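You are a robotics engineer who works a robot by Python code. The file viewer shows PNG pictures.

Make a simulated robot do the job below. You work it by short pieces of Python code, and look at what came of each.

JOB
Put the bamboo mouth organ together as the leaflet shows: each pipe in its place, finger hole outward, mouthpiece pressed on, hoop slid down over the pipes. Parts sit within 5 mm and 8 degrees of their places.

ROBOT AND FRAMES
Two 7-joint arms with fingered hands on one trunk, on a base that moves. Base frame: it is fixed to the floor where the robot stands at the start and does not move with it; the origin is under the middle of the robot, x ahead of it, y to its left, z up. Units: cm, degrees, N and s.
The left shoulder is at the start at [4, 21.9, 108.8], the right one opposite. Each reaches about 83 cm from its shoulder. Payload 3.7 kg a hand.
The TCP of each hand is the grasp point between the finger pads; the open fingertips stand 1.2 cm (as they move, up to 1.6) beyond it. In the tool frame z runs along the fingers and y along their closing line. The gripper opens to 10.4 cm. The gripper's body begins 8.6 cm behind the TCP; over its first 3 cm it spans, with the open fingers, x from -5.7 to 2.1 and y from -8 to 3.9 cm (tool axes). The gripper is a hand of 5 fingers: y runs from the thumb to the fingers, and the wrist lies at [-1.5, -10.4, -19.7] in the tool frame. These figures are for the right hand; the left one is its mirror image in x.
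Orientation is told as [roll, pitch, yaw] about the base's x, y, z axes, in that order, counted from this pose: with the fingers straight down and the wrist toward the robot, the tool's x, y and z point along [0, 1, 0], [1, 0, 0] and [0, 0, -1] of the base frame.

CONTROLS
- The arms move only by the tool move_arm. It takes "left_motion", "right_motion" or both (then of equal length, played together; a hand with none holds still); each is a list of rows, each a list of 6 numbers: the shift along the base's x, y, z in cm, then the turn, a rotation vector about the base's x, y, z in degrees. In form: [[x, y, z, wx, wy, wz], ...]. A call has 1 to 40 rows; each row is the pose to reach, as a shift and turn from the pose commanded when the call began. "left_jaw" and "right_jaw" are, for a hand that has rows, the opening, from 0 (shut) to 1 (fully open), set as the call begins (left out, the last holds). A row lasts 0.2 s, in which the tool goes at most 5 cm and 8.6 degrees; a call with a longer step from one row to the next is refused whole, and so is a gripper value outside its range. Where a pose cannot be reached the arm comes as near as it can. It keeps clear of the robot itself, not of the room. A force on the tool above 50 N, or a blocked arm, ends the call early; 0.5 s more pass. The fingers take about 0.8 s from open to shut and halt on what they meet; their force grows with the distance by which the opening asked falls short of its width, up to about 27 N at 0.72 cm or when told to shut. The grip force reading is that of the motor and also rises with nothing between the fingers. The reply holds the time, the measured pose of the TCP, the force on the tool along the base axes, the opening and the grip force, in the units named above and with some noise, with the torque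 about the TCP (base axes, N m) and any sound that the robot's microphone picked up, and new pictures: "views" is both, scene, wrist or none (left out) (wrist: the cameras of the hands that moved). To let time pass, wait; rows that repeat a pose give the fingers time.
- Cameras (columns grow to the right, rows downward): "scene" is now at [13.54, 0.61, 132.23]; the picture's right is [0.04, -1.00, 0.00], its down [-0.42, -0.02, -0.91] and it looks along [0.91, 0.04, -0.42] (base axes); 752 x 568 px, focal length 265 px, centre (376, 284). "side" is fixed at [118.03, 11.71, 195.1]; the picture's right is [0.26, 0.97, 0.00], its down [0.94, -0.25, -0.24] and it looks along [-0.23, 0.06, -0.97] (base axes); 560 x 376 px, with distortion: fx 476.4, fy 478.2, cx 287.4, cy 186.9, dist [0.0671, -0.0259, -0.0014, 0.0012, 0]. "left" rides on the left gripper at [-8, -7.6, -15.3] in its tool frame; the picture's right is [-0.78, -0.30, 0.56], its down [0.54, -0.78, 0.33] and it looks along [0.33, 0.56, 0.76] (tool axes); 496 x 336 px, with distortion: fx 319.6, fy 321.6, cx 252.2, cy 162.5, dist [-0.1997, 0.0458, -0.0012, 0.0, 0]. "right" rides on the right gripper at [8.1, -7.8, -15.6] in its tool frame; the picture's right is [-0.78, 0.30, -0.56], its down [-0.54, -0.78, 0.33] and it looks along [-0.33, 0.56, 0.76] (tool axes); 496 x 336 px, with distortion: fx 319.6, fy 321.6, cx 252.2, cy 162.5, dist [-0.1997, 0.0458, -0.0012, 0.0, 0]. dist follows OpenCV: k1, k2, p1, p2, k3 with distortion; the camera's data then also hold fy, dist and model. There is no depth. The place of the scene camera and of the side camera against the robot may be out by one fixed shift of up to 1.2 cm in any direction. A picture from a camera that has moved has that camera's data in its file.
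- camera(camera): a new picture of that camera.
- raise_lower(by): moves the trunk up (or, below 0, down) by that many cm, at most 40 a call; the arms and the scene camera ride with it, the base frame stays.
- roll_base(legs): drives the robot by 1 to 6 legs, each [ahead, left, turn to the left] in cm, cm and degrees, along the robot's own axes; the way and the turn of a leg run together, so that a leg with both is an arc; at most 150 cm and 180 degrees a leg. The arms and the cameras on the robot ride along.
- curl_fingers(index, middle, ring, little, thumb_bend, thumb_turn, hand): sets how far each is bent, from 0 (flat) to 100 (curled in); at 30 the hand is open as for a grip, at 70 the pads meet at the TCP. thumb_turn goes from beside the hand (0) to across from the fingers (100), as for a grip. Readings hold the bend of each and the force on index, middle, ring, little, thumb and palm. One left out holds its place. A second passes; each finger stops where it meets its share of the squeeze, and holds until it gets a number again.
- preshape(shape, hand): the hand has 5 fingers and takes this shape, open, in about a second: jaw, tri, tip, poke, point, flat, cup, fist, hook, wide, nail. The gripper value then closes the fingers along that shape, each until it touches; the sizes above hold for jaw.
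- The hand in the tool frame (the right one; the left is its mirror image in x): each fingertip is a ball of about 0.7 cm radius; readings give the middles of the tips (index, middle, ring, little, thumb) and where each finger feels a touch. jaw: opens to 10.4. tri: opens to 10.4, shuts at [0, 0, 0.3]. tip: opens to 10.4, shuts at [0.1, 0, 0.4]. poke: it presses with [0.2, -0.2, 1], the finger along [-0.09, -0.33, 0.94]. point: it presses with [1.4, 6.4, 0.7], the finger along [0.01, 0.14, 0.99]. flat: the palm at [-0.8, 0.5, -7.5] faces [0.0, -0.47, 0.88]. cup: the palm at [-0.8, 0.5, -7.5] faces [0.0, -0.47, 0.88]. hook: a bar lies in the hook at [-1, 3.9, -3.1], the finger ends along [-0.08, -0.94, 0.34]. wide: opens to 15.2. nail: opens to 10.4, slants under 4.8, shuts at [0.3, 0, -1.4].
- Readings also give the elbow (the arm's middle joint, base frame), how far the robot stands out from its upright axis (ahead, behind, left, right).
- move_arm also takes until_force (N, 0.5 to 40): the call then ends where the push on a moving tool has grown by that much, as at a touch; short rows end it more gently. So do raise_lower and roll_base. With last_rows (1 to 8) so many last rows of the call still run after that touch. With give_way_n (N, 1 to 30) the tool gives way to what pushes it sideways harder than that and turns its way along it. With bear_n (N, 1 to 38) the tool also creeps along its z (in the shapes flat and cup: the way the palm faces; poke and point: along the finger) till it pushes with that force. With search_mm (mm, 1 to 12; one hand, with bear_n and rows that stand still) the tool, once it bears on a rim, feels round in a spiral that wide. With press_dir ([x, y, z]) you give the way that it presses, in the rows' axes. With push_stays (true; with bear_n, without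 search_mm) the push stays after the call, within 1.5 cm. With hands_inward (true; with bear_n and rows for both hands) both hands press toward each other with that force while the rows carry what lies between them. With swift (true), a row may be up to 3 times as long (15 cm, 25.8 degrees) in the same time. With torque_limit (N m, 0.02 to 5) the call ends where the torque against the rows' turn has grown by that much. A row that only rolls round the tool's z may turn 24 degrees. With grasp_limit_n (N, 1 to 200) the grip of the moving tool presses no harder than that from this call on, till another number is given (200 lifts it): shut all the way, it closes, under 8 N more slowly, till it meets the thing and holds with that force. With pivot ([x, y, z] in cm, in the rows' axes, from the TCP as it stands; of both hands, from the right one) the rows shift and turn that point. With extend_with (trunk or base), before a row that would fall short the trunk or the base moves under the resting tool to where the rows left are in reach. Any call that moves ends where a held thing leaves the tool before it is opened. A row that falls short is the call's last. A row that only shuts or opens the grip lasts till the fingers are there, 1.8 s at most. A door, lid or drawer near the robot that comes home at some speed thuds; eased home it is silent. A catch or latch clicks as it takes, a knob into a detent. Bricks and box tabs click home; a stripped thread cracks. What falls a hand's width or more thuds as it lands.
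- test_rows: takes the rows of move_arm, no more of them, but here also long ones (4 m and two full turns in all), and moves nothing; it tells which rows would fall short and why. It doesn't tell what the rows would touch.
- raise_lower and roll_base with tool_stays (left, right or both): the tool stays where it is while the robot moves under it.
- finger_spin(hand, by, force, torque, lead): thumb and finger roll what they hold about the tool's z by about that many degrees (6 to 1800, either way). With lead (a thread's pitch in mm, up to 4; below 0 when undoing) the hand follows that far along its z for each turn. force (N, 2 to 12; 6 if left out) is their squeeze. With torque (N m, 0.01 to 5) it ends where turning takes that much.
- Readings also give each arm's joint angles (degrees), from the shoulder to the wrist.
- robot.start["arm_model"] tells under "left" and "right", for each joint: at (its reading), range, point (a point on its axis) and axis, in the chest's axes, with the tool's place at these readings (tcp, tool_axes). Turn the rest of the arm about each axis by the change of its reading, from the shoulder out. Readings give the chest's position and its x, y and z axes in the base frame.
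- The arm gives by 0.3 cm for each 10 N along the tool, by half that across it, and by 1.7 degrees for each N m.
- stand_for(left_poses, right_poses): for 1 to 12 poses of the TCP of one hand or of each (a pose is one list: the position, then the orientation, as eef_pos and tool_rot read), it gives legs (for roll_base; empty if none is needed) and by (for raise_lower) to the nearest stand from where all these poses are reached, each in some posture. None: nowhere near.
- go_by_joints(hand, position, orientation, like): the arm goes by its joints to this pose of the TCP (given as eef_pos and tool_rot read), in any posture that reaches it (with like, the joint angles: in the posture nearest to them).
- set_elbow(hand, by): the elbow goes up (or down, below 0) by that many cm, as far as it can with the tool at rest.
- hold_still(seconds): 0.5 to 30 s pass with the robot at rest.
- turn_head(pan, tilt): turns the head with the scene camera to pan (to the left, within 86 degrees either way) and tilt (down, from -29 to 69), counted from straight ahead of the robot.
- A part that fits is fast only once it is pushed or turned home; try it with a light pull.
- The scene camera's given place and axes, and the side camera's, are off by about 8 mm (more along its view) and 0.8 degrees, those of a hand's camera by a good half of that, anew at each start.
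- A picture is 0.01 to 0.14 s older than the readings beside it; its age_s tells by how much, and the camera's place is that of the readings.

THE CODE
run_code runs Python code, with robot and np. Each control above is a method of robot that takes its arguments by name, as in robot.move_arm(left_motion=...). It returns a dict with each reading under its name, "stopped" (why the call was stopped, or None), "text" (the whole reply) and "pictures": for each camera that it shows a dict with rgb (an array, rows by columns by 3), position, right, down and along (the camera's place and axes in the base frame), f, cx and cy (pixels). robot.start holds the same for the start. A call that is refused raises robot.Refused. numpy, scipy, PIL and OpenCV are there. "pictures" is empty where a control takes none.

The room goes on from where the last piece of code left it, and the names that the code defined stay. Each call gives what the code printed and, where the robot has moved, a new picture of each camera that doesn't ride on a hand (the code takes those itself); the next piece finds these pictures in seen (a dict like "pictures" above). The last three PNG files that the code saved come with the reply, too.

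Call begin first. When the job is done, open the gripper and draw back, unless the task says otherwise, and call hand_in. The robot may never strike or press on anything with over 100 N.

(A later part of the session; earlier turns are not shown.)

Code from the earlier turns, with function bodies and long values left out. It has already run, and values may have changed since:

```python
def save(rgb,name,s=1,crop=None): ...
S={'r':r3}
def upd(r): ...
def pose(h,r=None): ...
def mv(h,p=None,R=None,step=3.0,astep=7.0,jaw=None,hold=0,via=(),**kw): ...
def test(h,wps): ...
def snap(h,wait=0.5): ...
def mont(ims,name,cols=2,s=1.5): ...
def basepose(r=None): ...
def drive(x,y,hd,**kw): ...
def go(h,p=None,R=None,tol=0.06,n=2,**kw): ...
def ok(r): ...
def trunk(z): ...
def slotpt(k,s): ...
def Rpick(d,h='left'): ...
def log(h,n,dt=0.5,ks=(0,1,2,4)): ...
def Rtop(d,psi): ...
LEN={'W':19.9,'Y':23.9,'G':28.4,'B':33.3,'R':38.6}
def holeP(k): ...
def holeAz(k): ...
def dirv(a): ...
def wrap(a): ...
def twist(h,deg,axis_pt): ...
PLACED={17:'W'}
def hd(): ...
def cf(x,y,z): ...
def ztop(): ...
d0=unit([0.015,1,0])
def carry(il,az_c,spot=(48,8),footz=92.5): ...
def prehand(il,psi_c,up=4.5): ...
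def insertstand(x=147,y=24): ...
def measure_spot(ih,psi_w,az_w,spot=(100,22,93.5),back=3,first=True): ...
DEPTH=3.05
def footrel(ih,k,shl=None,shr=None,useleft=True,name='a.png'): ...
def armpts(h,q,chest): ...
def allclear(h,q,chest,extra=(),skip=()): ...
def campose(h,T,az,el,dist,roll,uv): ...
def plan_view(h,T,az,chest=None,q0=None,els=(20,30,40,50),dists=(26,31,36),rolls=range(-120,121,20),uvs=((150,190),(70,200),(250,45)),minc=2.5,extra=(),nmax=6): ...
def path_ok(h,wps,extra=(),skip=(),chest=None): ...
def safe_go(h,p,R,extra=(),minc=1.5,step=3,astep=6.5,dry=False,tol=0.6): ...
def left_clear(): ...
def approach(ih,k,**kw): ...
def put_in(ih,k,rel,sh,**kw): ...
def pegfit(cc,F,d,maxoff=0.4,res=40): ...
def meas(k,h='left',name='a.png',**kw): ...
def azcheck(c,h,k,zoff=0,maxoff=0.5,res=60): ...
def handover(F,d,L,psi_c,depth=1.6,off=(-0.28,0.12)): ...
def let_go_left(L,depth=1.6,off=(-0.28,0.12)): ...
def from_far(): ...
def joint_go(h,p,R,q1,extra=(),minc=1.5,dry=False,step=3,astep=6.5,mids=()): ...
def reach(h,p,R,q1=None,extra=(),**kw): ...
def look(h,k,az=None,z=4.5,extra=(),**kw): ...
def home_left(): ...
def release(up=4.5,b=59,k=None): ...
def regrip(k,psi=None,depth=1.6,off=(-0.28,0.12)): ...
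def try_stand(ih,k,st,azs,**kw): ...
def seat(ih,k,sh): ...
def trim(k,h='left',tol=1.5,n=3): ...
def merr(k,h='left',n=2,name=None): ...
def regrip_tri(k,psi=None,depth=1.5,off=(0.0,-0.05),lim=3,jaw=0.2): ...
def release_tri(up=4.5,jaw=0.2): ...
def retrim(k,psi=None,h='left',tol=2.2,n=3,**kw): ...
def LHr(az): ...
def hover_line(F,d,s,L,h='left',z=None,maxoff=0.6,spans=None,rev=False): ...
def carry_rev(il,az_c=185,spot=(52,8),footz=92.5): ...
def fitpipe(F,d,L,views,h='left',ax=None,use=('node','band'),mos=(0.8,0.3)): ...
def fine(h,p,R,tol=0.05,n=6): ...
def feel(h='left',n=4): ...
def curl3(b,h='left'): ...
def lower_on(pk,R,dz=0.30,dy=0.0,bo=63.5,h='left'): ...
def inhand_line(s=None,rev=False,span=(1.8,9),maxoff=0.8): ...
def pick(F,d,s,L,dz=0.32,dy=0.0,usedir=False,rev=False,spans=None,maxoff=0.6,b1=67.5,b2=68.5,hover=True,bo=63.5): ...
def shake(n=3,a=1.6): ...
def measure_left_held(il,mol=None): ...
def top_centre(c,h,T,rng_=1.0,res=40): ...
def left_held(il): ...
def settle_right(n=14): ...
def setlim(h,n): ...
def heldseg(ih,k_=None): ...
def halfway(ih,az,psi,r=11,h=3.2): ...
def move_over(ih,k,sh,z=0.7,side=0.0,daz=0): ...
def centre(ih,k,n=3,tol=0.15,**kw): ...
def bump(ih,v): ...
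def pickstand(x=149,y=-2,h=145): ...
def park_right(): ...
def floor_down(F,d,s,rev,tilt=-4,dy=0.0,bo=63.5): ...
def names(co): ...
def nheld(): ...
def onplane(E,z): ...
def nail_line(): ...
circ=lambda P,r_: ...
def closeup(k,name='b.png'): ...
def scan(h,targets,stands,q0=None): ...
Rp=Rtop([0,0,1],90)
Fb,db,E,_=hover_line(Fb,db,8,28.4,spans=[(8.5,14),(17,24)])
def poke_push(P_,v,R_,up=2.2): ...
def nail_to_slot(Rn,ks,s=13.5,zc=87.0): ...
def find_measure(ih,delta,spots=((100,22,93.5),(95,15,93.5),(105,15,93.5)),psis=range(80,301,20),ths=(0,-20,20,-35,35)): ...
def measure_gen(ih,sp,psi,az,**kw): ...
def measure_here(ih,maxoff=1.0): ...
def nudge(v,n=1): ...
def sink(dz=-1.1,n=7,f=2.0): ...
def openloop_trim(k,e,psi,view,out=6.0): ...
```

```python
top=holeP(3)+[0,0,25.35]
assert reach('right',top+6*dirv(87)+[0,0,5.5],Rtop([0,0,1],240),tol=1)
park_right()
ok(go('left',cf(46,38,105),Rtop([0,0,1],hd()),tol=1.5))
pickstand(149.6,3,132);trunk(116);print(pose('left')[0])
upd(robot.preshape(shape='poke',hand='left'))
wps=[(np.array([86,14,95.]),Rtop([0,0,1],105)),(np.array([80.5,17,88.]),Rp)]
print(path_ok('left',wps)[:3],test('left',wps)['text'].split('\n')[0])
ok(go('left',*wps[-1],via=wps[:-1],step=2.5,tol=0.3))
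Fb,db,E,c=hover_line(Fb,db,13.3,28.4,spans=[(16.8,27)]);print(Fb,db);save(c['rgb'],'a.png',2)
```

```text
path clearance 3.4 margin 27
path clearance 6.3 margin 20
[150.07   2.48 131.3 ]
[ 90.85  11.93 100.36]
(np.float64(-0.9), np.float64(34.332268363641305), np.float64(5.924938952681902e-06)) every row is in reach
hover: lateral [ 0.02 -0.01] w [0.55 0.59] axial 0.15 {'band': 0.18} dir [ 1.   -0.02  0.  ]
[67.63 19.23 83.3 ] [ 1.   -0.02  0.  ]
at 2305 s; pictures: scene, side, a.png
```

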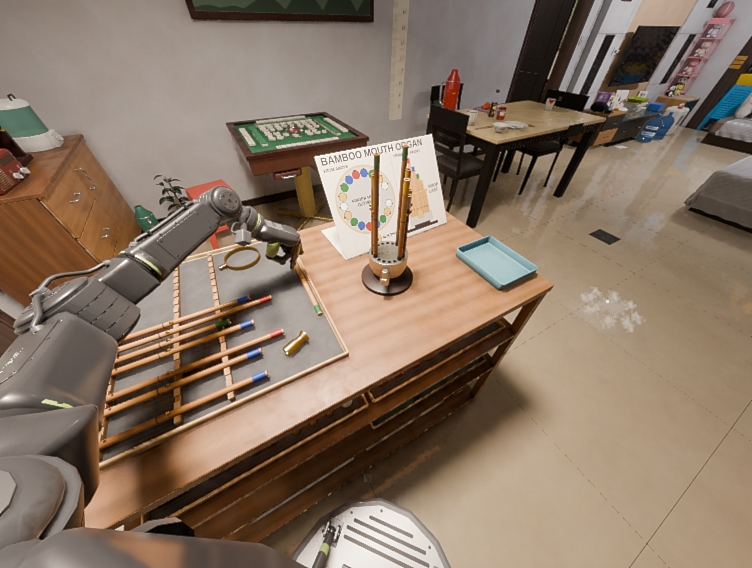

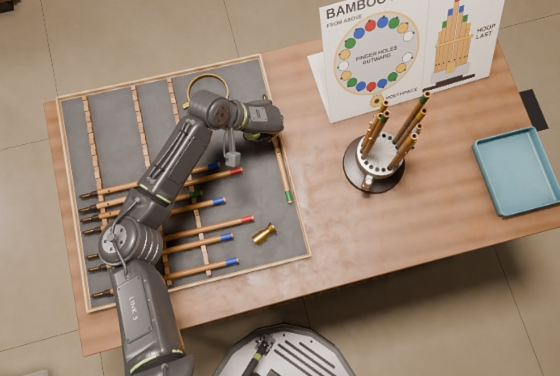

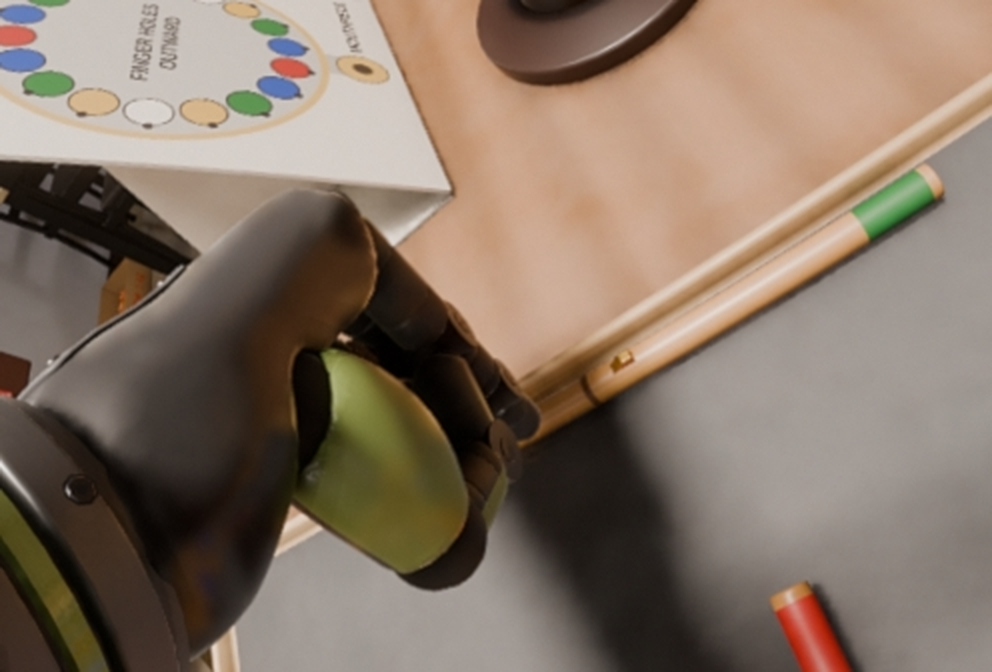

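```python
tip=np.array(S['r']['left_fingertips'][0]);C_=Fb+13.3*db;t0=C_+[0,0.2,1.3]-Rp@tip
ok(go('left',t0+[0,0,1.0],Rp,tol=0.06))
r=mv('left',t0+[0,0,-0.5],Rp,step=0.12,until_force=1.8);print(pose('left')[0]-t0,r['left_finger forces'],r.get('left_touch'))
a=snap('left')
r=upd(robot.move_arm(left_motion=[[0,-0.12*(i+1),0,0,0,0] for i in range(12)],bear_n=1.5));print(r['stopped'],pose('left')[0]-t0,r['left_finger forces'])
p,R=pose('left');ok(mv('left',p+[0,0,2.5],Rp,step=0.8))
Fb,db,E,b=hover_line(Fb+[0,-0.8,0],db,13.3,28.4,spans=[(16.8,27)],maxoff=1.0);print(Fb,db,Fb+13.3*db)
mont([a['rgb'],b['rgb']],'a.png',2,1.6)
```

```text
STOPPED stopped in row 13 (left hand): the force on the tool changed by as much as was asked; the commanded pose now lies on the row's line, as far along as the tool got
[ 0.15  0.06 -0.25] [1.7, 0.0, 0.1, 0.0, 0.1, 0.1] [[-0.24, 0.01, 0.85], None, None, None, None]
None [ 0.23 -1.26 -0.13] [2.4, 0.1, 0.1, 0.0, 0.0, 0.0]
hover: lateral [-0.54 -0.48] w [0.61 0.62] axial 0.04 {'band': 0.07} dir [ 1.   -0.01  0.  ]
[67.66 17.73 83.3 ] [ 1.   -0.02  0.  ] [80.96 17.52 83.3 ]
at 2316 s; pictures: scene, side, a.png
```

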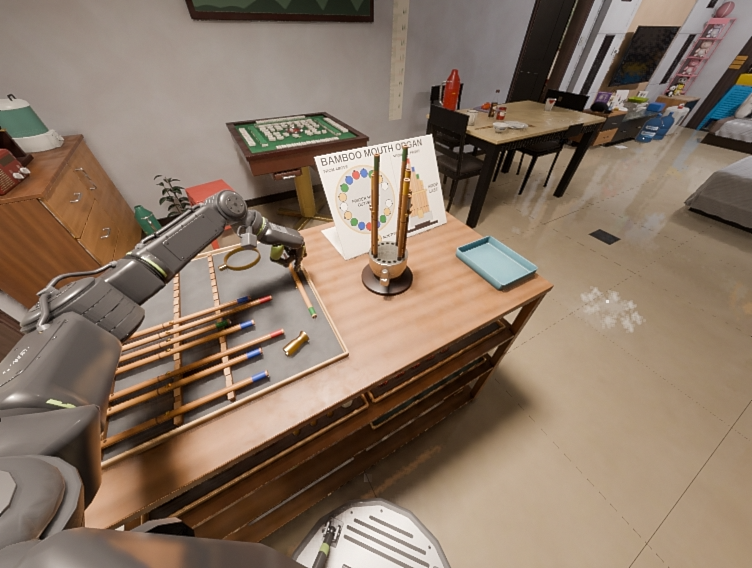

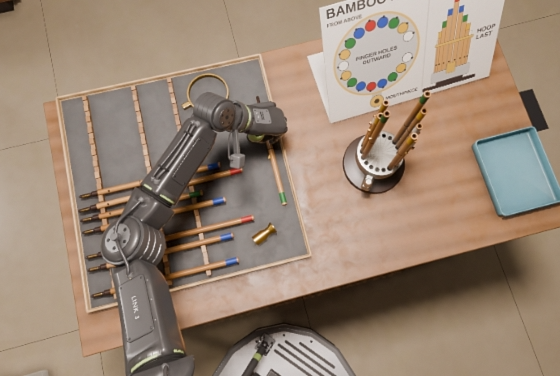

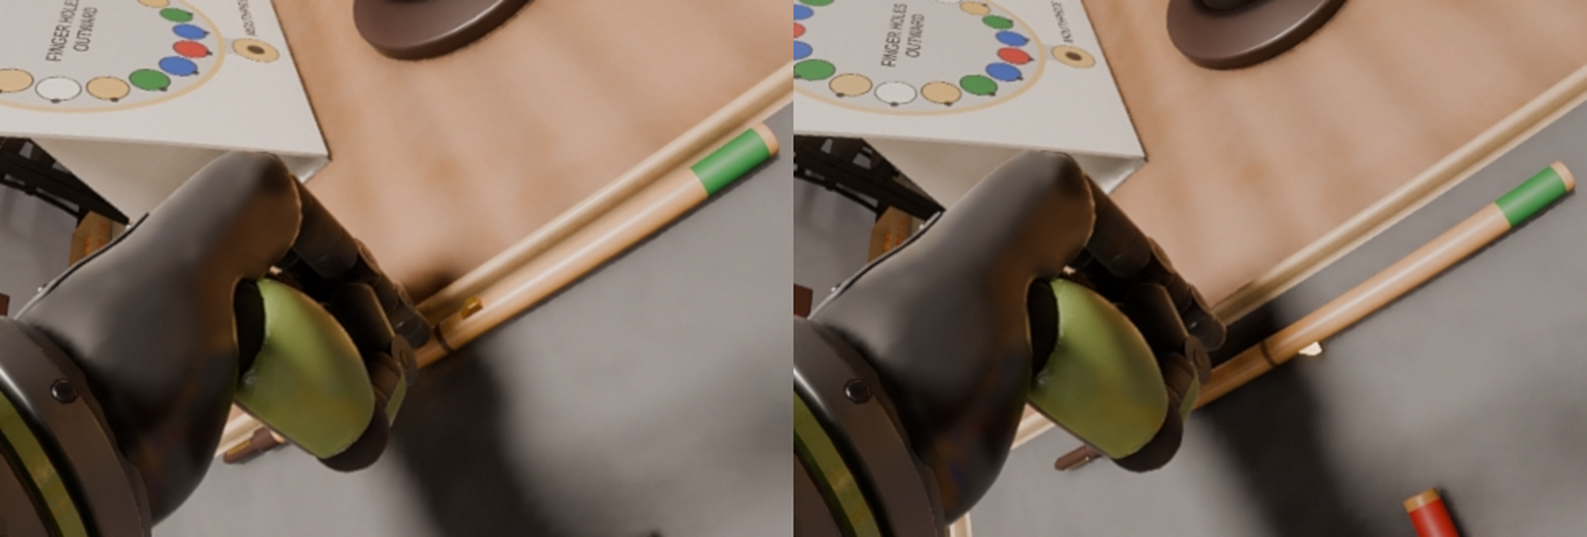

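```python
C_=Fb+14.0*db
poke_push(C_+[0,1.3,0.7],[0,-1.3,-0.0],Rp,up=1.5)
Fb,db,E,a=hover_line(Fb+[0,-1.1,0],db,13.3,28.4,spans=[(16.8,27)],maxoff=1.0);C_=Fb+14.2*db;print(C_,db)
poke_push(C_+[0,1.65,0.25],[0,-0.35-(C_[1]-12.2),0],Rp)
Fb=Fb+[0,12.2-C_[1],0];Fb,db,E,b=hover_line(Fb,db,13.3,28.4,spans=[(16.8,27)],maxoff=1.4);C_=Fb+13.5*db;print(C_,db)
mont([a['rgb'],b['rgb']],'a.png',2,1.6)
```

```text
[ 0.03 -1.22 -0.07]
hover: lateral [0.08 0.21] w [0.61 0.6 ] axial -0.12 {'band': -0.1} dir [ 1. -0.  0.]
[81.74 16.46 83.3 ] [ 1. -0.  0.]
[ 0.06 -4.7   0.12]
hover: lateral [0.12 0.7 ] w [0.62 0.6 ] axial 0.07 {'band': 0.11} dir [1.   0.06 0.  ]
[81.14 12.13 83.3 ] [1.   0.06 0.  ]
at 2333 s; pictures: scene, side, a.png
```

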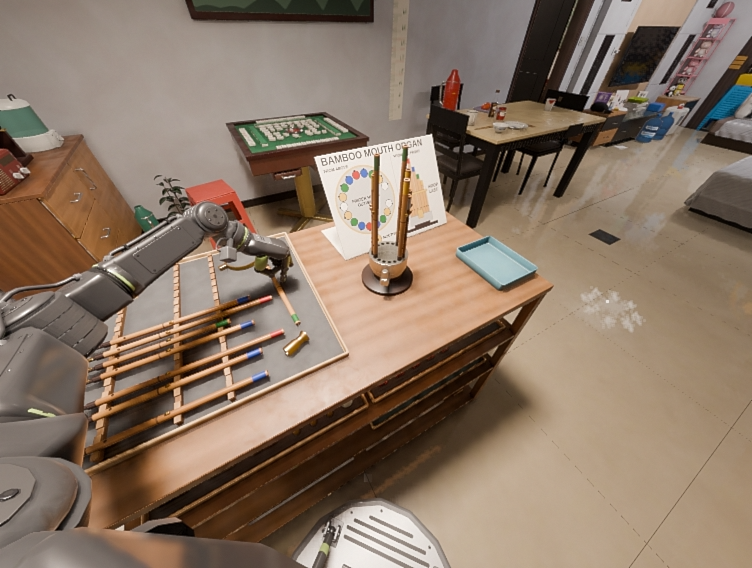

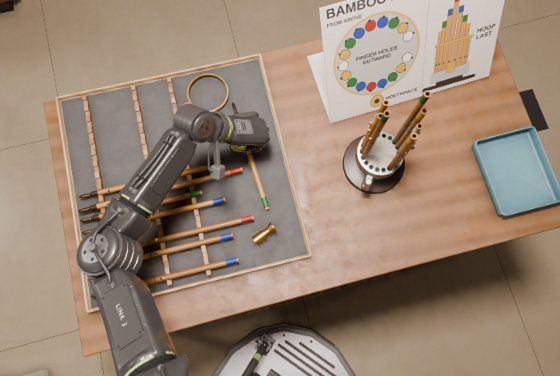

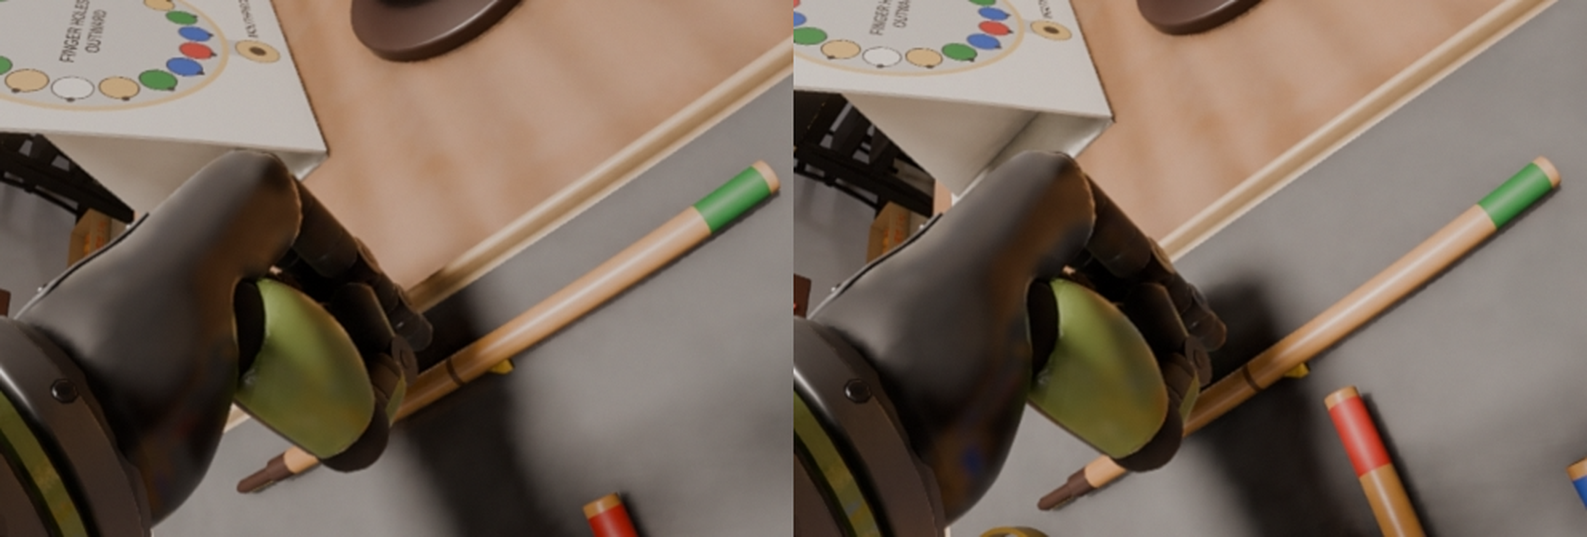

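```python
C_=Fb+13.0*db
poke_push(C_+[0,-1.75,0.25],[0,0.42+1.35,0],Rp)
Fb=Fb+[0,1.8,0];Fb,db,E,b=hover_line(Fb,db,13.3,28.4,spans=[(16.8,27)],maxoff=1.0);print(Fb+13.5*db,db)
p,R=pose('left');ok(mv('left',p+[0,1,3],Rp))
upd(robot.preshape(shape='nail',hand='left'));upd(robot.move_arm(left_motion=[[0,0,0,0,0,0]]*5,left_jaw=0.2))
a=snap('left')
mont([b['rgb'],a['rgb']],'a.png',2,1.6)
```

```text
[ 0.04  1.76 -0.05]
hover: lateral [-0.17 -0.13] w [0.6  0.59] axial -0.04 {'band': 0.0} dir [1.   0.06 0.  ]
[81.11 13.73 83.3 ] [1.   0.06 0.  ]
at 2346 s; pictures: scene, side, a.png
```

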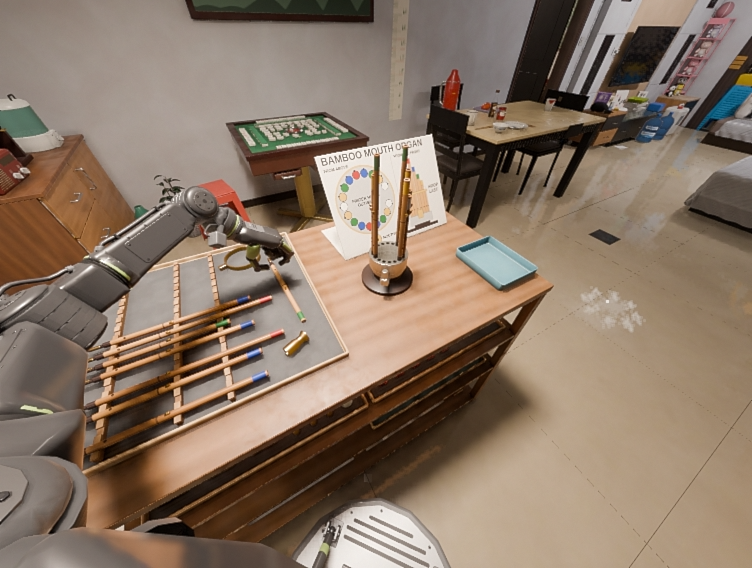

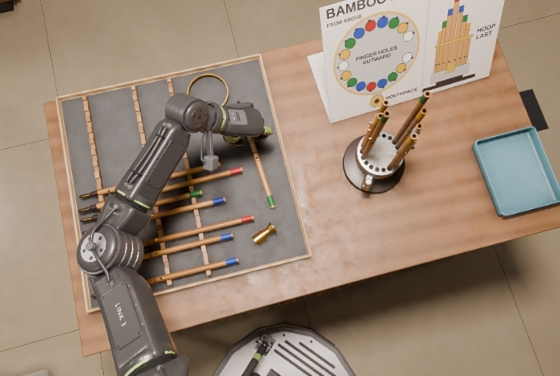

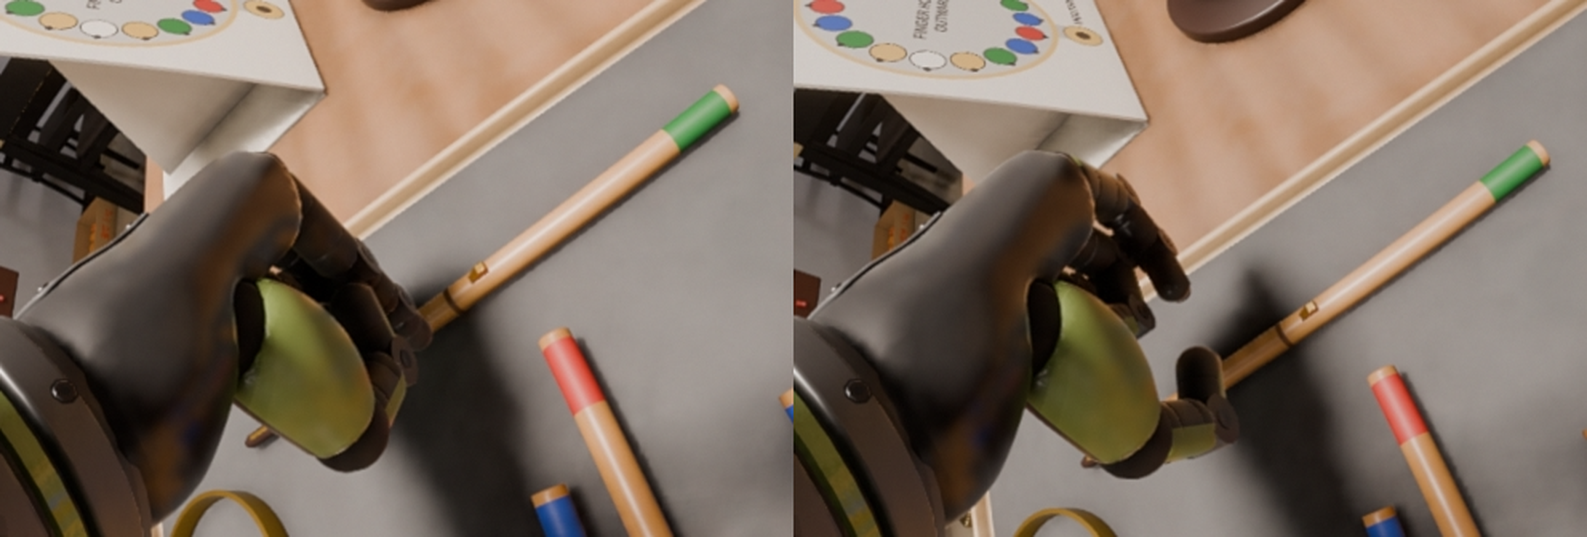

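```python
Rn=nail_pick(Fb,db,13.8,28.4,1,spans=[(16.8,25)])
Rt=nail_to_slot(Rn,5,s=13.8)
```

```text
hover: lateral [-0.21 -0.24] w [0.61 0.62] axial -0.06 {'band': -0.03} dir [1.   0.06 0.  ]
STOPPED stopped in row 6 (left hand): the force on the tool changed by as much as was asked; the commanded pose now lies on the row's line, as far along as the tool got
[0.18 0.02 0.12]
2354.0 ff [2.0, 0.1, 0.0, 0.0, 0.0, 0.0] b [72, 93, 95, 96, 50, 100] tips [[1.71, -1.36], [-1.87, -1.52]] touch [[-0.65, 1.32, -0.62], None] g 0.1 o 2.1
2356.7 ff [6.8, 0.1, 0.0, 0.0, 4.0, 0.0] b [74, 99, 100, 100, 50, 100] tips [[1.0, -1.44], [-1.3, -1.44]] touch [[-0.39, 0.78, -1.08], [-0.3, -0.69, -1.48]] g 5.1 o 0.84
2358.3 ff [4.2, 0.0, 0.0, 0.0, 4.1, 0.1] b [74, 99, 100, 100, 50, 100] tips [[1.0, -1.29], [-1.3, -1.44]] touch [[-0.3, 0.49, -1.44], [-0.35, -0.72, -1.48]] g 4.9 o 0.75
2358.8 ff [4.1, 0.0, 0.1, 0.1, 4.0, 0.0] b [74, 99, 100, 100, 50, 100] tips [[1.0, -1.29], [-1.3, -1.44]] touch [[-0.37, 0.44, -1.45], [-0.38, -0.71, -1.53]] g 5.2 o 0.75
(np.float64(0.345000000000001), np.float64(0.03600000000000064)) [0.62 0.64]
in hand [ 0.09 -0.06] [0.61 0.64]
every row is in reach
2367.6 ff [3.9, 0.0, 0.0, 0.0, 3.9, 0.0] b [75, 99, 100, 100, 50, 100] tips [[1.01, -1.41], [-1.3, -1.44]] touch [[-0.41, 0.5, -1.42], [-0.34, -0.76, -1.39]] g 4.9 o 0.8
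in hand [ 0.06 -0.09] [0.6  0.62]
0.8 [0.08 0.16 0.76] [-0.01, -0.08, -0.51] 3.8 3.9 [1.01, -1.41] [-1.3, -1.44]
0.6 [-0.06 -0.01  0.4 ] [0.11, -0.09, -0.15] 3.8 4.0 [1.01, -1.41] [-1.3, -1.44]
0.4 [-0.04  0.03  0.39] [0.01, 0.14, -0.39] 3.9 3.9 [1.01, -1.41] [-1.3, -1.44]
0.2 [ 0.17 -0.    0.32] [0.02, 0.23, -0.38] 3.9 4.0 [1.01, -1.41] [-1.3, -1.44]
0.0 [-0.03  0.17  0.22] [0.51, -0.09, 2.03] 4.1 4.6 [1.01, -1.41] [-1.3, -1.44]
at 2376 s; pictures: scene, side, a.png
```

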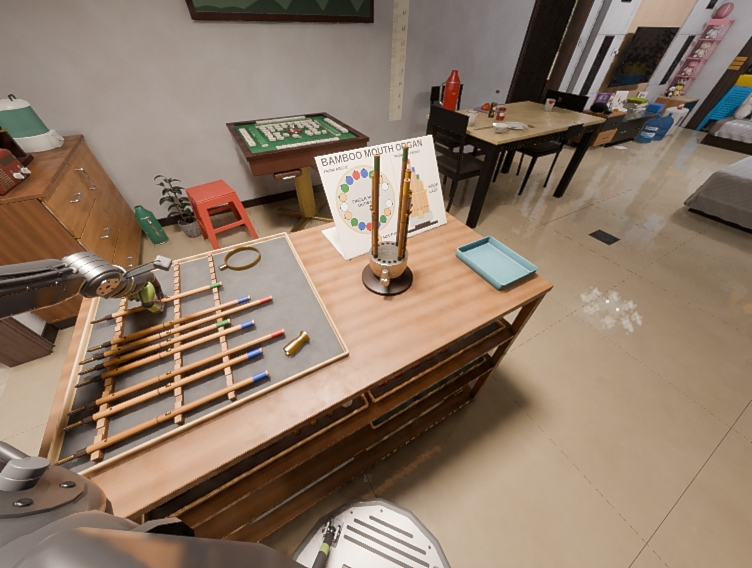

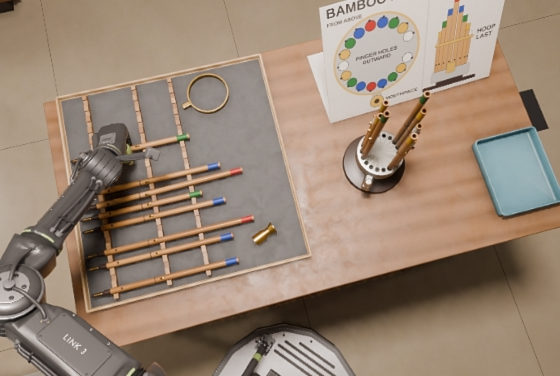

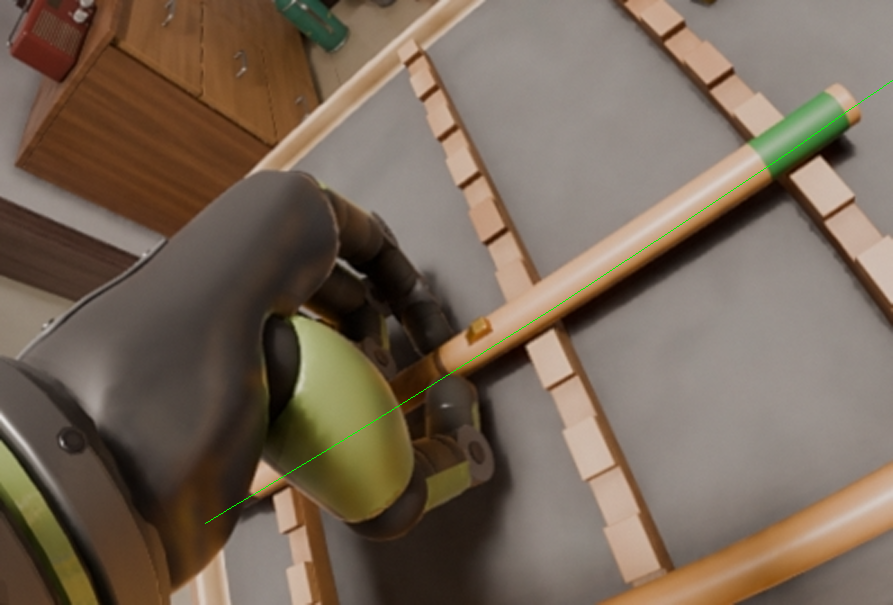

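```python
nail_release(Rt)
p,R=pose('left');ok(mv('left',p+[6,0,8],R))
upd(robot.preshape(shape='tri',hand='left'));upd(robot.move_arm(left_motion=[[0,0,0,0,0,0]]*4,left_jaw=0.2,grasp_limit_n=5));curl3(63.5)
trunk(121.3)
drive(149.7,-2,144,tool_stays='left');print(basepose(),pose('left')[0],S['r']['left_elbow'])
L=28.4
ok(go('left',slotpt(5,13.6)+[2,0,9],Rpick(d0),tol=0.5))
il=pick(slotpt(5,0),d0,13.6,L,spans=[(17,26)])
shake(2);print(S['r']['left_elbow'])
```

```text
2379.3 ff [0.2, 0.1, 0.0, 0.0, 0.0, 0.0] b [72, 93, 95, 96, 50, 100] tips [[1.76, -1.45], [-1.69, -1.44]] touch [None, None] g 0.1 o 1.84
[149.54  -1.68 144.6 ] [ 79.48 -15.95  98.28] [110.68, -38.47, 115.26]
hover: lateral [0.19 0.16] w [0.64 0.62] axial -0.34 {'band': -0.32} dir [0.02 1.   0.  ]
at [ 0.04 -0.06 -0.04] [0.0, 0.0, 0.0, 0.0, 0.0, 0.0]
  t 2405.8 z 84.51 Fz -0.11 ff [0.8 1.2 1.9] tipz [0.39 0.28 0.31] touchz [0.35 0.3  0.34] dz [-0.04  0.02  0.03] y [ 0.46  0.42 -0.8 ] b [67.0, 68.0, 66.0]
  t 2407.7 z 84.54 Fz 0.47 ff [1.4 1.4 3.2] tipz [0.46 0.41 0.47] touchz [0.39 0.38 0.37] dz [-0.08 -0.03 -0.1 ] y [ 0.43  0.42 -0.81] b [68.0, 68.0, 68.0]
  t 2410.1 z 85.25 Fz -0.15 ff [1.6 1.5 3.1] tipz [0.46 0.41 0.47] touchz [0.39 0.39 0.43] dz [-0.07 -0.02 -0.04] y [ 0.51  0.37 -0.82] b [68.0, 67.0, 68.0]
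offset at grip -0.08 along [-0.    0.89 -0.46] slope 0.6 deg w [0.65 0.65]
None
  t 2413.9 z 85.16 Fz -0.32 ff [1.7 1.4 3. ] tipz [0.46 0.41 0.47] touchz [0.4  0.4  0.43] dz [-0.07 -0.01 -0.03] y [ 0.47  0.41 -0.77] b [68.0, 67.0, 68.0]
offset at grip 0.07 along [ 0.    0.89 -0.46] slope 0.4 deg w [0.65 0.64]
[108.78, -32.89, 107.99]
at 2414 s; pictures: scene, side, a.png
```

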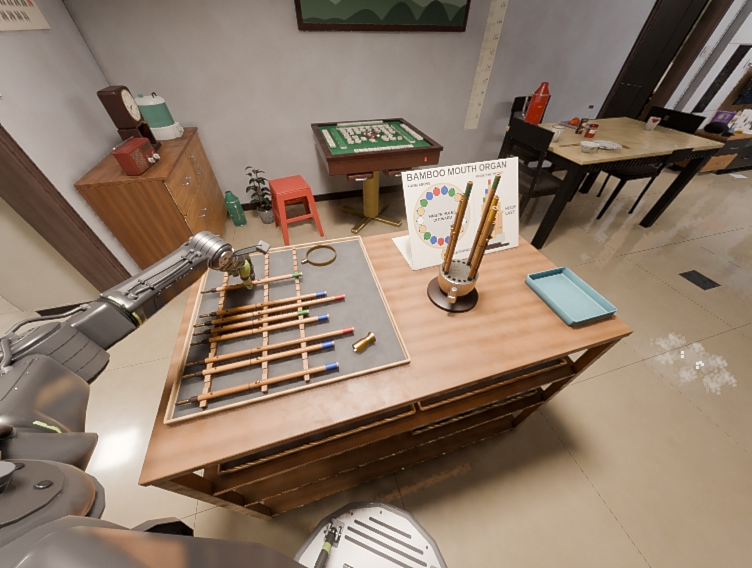

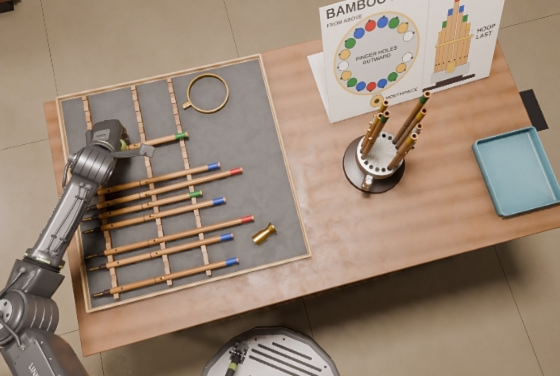

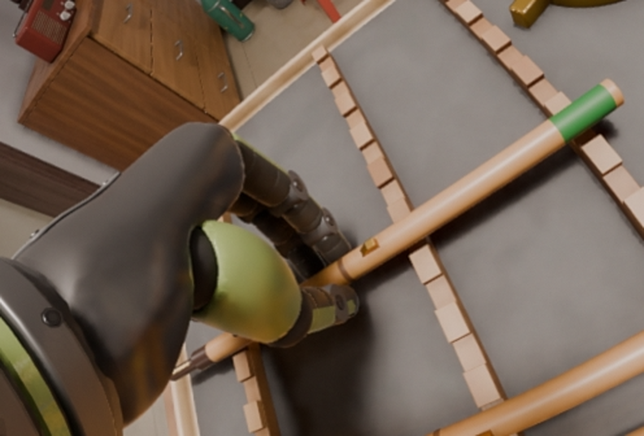

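```python
carry(il,62);psi_c=78
F,d=prehand(il,psi_c)
```

```text
t 2426.7 z 106.26 Fz -0.06 ff [1.7 1.3 3. ] tipz [0.46 0.41 0.47] touchz [0.44 0.41 0.36] dz [-0.02  0.   -0.1 ] y [ 0.51  0.52 -0.8 ] b [68.0, 67.0, 68.0]
[111.55, -20.27, 98.43] [31.7, 29.9, -21.2, 85.0, 120.3, -65.6, 17.3]
top seen [-0.21 -0.41  0.  ] score 1.36 ax {'band': 0.25} in left tool [-15.06  -0.22   0.01]
at 2433 s; pictures: scene, side, a.png
```

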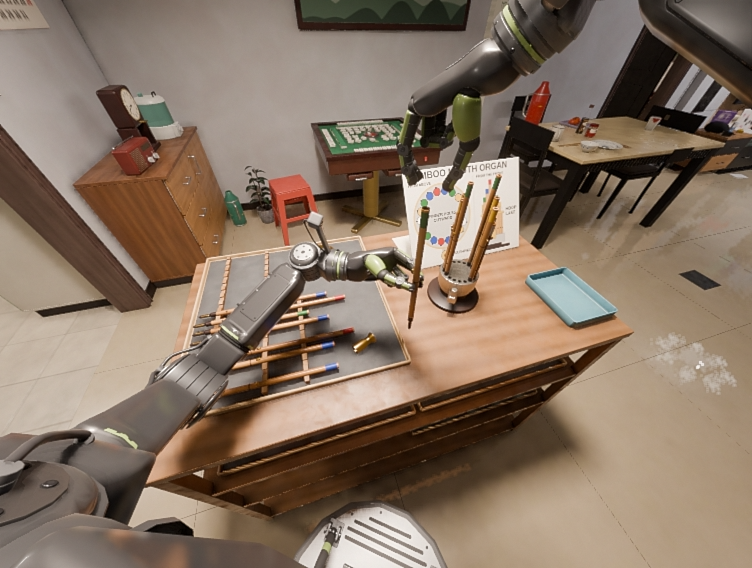

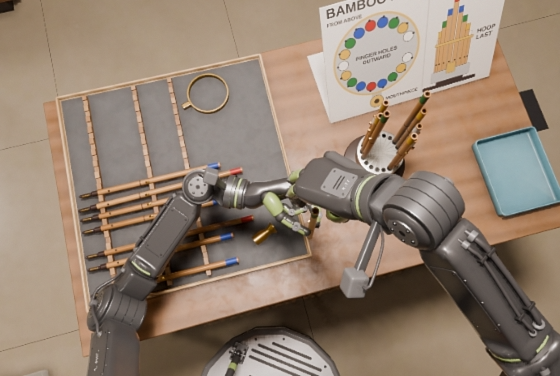

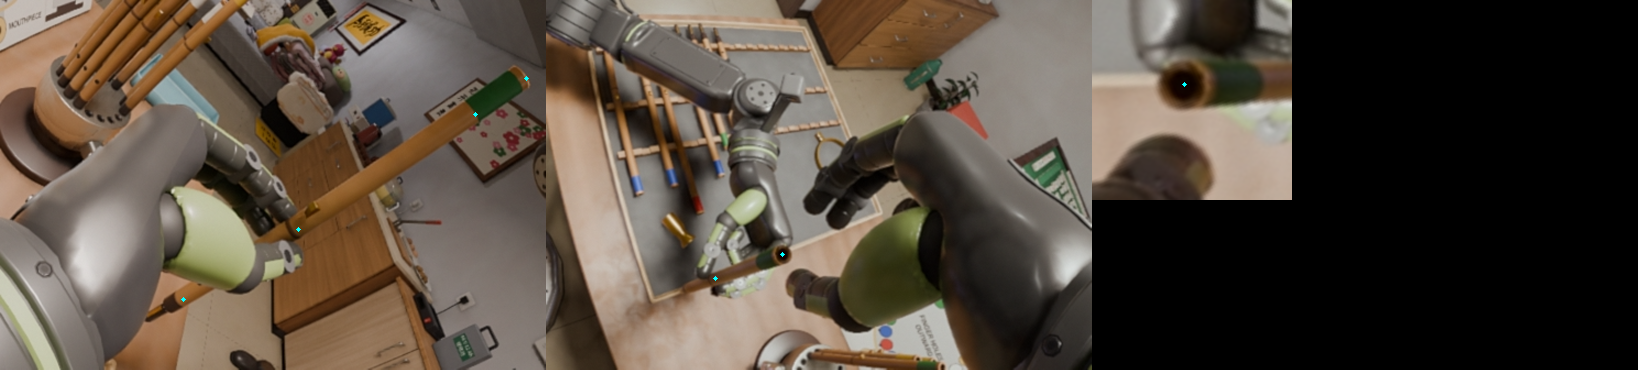

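```python
ih=handover(F,d,L,psi_c)
insertstand(147,24)
ih=measure_spot(ih,266,240)
```

```text
2443.4 ff [0.1, 3.2, 0.0, 0.0, 3.2, 0.0] b [68, 69, 100, 100, 68, 100] tips [[1.02, 0.38], [0.94, 0.44], [-1.03, 0.26]] touch [None, [-0.8, 0.64, 0.3], [-0.14, -0.35, 0.27]] g 3.3 o 0.64
2446.4 ff [2.9, 4.1, 0.0, 0.1, 4.1, 0.0] b [69, 68, 100, 100, 69, 100] tips [[0.65, 0.41], [1.02, 0.48], [-1.11, 0.36]] touch [[0.18, 0.45, 0.36], [-0.68, 0.59, 0.31], [-0.18, -0.54, 0.35]] g 5.6 o 0.49
2450.7 ff [2.4, 4.1, 0.1, 0.1, 3.9, 0.0] b [69, 68, 100, 100, 69, 100] tips [[0.65, 0.41], [1.02, 0.48], [-1.18, 0.33]] touch [[0.11, 0.41, 0.37], [-0.72, 0.6, 0.38], [-0.25, -0.61, 0.42]] g 5.7 o 0.5
[146.82  24.   179.7 ]
2455.9 ff [2.4, 4.0, 0.1, 0.0, 3.8, 0.1] b [69, 68, 100, 100, 69, 100] tips [[0.65, 0.41], [1.02, 0.48], [-1.18, 0.33]] touch [[0.11, 0.39, 0.33], [-0.76, 0.64, 0.35], [-0.23, -0.56, 0.4]] g 5.7 o 0.49
path clearance 5.4 margin 38
F [-1.12 -0.08 27.22] d [   2.5    0.4 -100. ] tl [ 0.02  0.04 -0.03] res [-0.3  0.2 -0.1 -0.   0.3 -0.1 -0.3  0.1 -3.3 -0.6] LM [(14.3, -0.03), (4.3, 0.0), (14.3, 0.03), (4.3, -0.03)]
F [-1.38  0.04 27.47] d [   2.6    0.4 -100. ] tl [ 0.03 -0.04 -0.03] res [-0.9  0.7 -0.4  0.1  0.1  0.  -0.1 -0.1 -4.1 -1.4] LM [(14.3, 0.0), (4.3, 0.0), (14.3, 0.0), (4.3, 0.03)]
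hole az 260.0 th 6 s 6.92 c 1.02 delta -5.8
at 2464 s; pictures: scene, side, a.png
```

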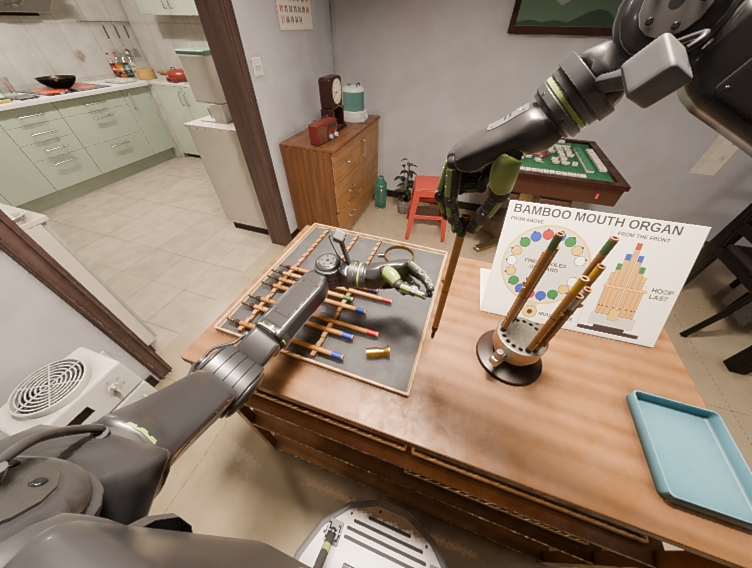

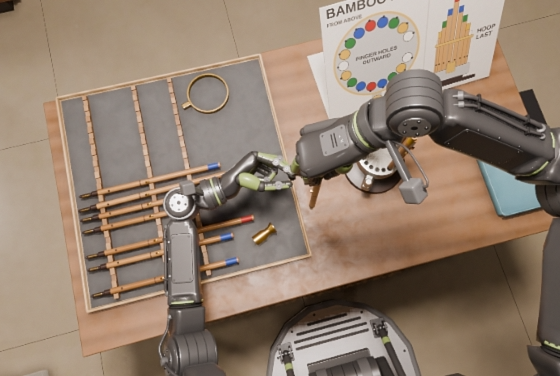

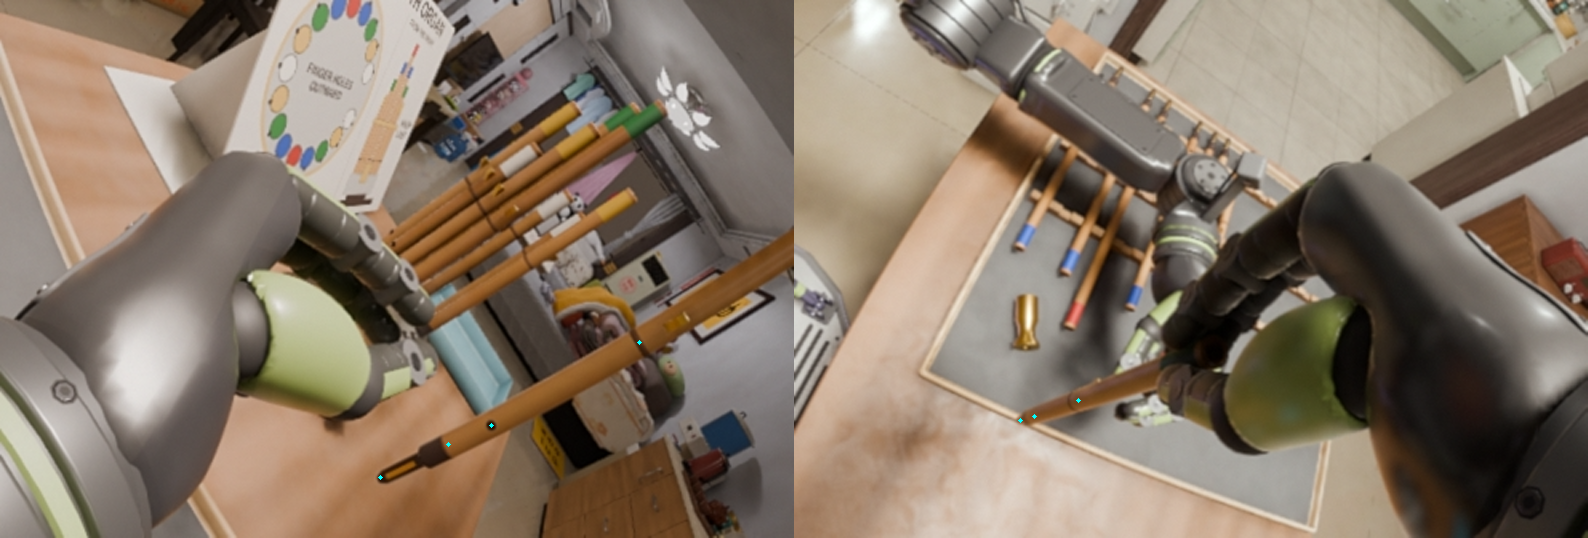

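```python
k=7;left_clear()
p,R=pose('left');ok(go('left',p+[4,-8,3],R,tol=2))
approach(ih,k)
drive(147.8,27,172,tool_stays='right');print(basepose());log('right',1,ks=(0,1,4))
x=look('left',k,240,z=2.5,extra=heldseg(ih,k),els=(24,32),dists=(28,32),rolls=range(140,201,20),uvs=((160,170),))
ih,rel,sh=footrel(ih,k)
```

```text
seat clearance {'pipes': 1.7, 'chest': 19.9, 'leaflet': 22.2, 'table': 30.2}
path 5.8 31.957554499387697 every row is in reach
2472.8 ff [2.3, 3.9, 0.1, 0.1, 3.8, 0.0] b [69, 68, 100, 100, 69, 100] tips [[0.65, 0.41], [1.02, 0.48], [-1.18, 0.33]] touch [[0.12, 0.41, 0.35], [-0.69, 0.57, 0.38], [-0.14, -0.55, 0.38]] g 5.6 o 0.5
[147.72  26.91 172.2 ]
2476.2 ff [2.3, 3.8, 0.0, 0.1, 3.9, 0.0] b [69, 68, 100, 100, 69, 100] tips [[0.65, 0.41], [1.02, 0.48], [-1.18, 0.33]] touch [[0.12, 0.37, 0.34], [-0.63, 0.62, 0.39], [-0.23, -0.55, 0.45]] g 5.5 o 0.5
path clearance 2.6 margin 22
look left 7 240 24 28 (160, 170) 180 [66.6, 14.3, -48.2, 31.1, 103.2, -92.4, 81.4]
rel [-2.56 -0.99  2.6 ] moved [ 0.12 -0.26] shl [-0.44 -0.66] 4 shr [-0.12  0.11] 6 peg -0.20 sc 13.9 lean [-0.04  0.51]
at 2481 s; pictures: scene, side, a.png
```

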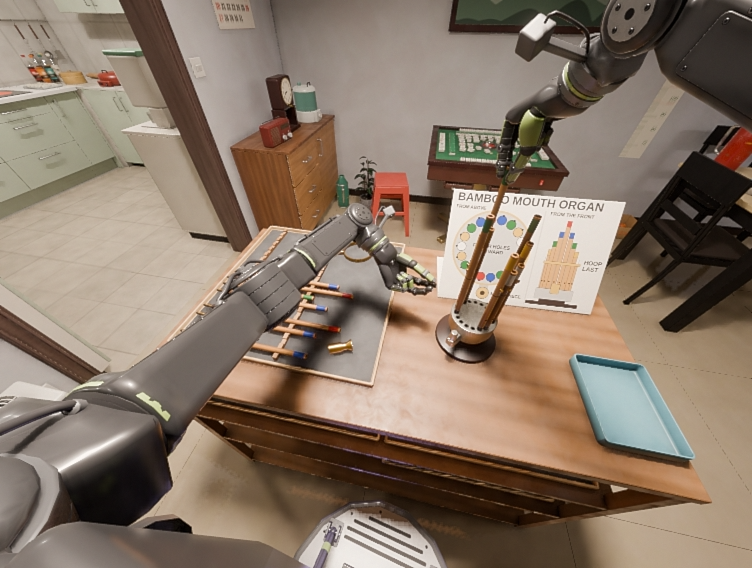

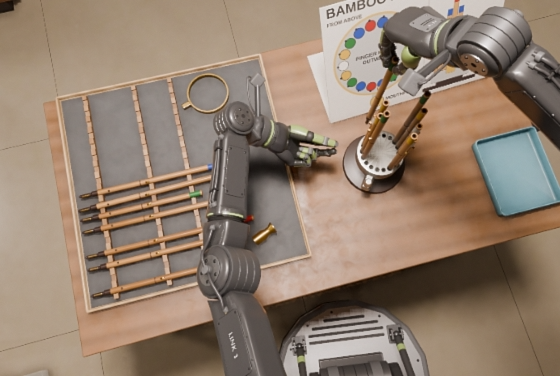

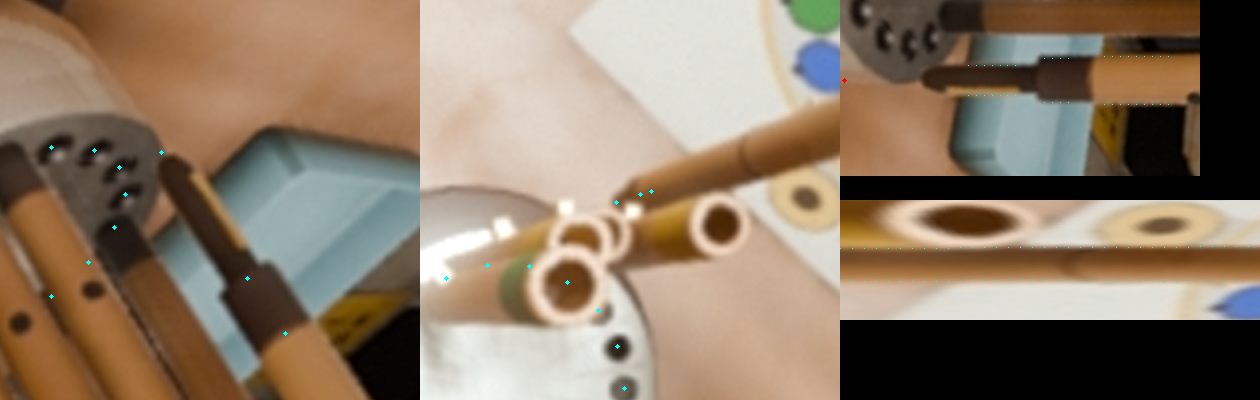

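```python
move_over(ih,k,sh,z=0.7,side=-0.6,daz=10)
ih,rel,sh=centre(ih,k,tol=0.12)
closeup(k)
```

```text
rel [-0.09  0.16  0.71] moved [0.19 0.09] shl [-0.45 -0.62] 2 shr [-0.04  0.14] 8 peg -0.11 sc 12.7 lean [-0.26 -0.01]
rel [-0.19 -0.15  0.64] moved [-0.21 -0.21] shl [-0.49 -0.64] 2 shr [-0.13 -0.03] 8 peg 0.07 sc 13.1 lean [0.18 0.43]
rel [-0.12  0.11  0.64] moved [-0.26  0.03] shl [-0.43 -0.65] 3 shr [-0.2   0.02] 8 peg 0.22 sc 12.6 lean [0.74 0.37]
rel [-0.18  0.1   0.69] moved [-0.04  0.05] shl [-0.4  -0.67] 3 shr [-0.06 -0.01] 8 peg 0.05 sc 11.9 lean [0.81 0.26]
at 2489 s; pictures: scene, side, a.png, b.png
```

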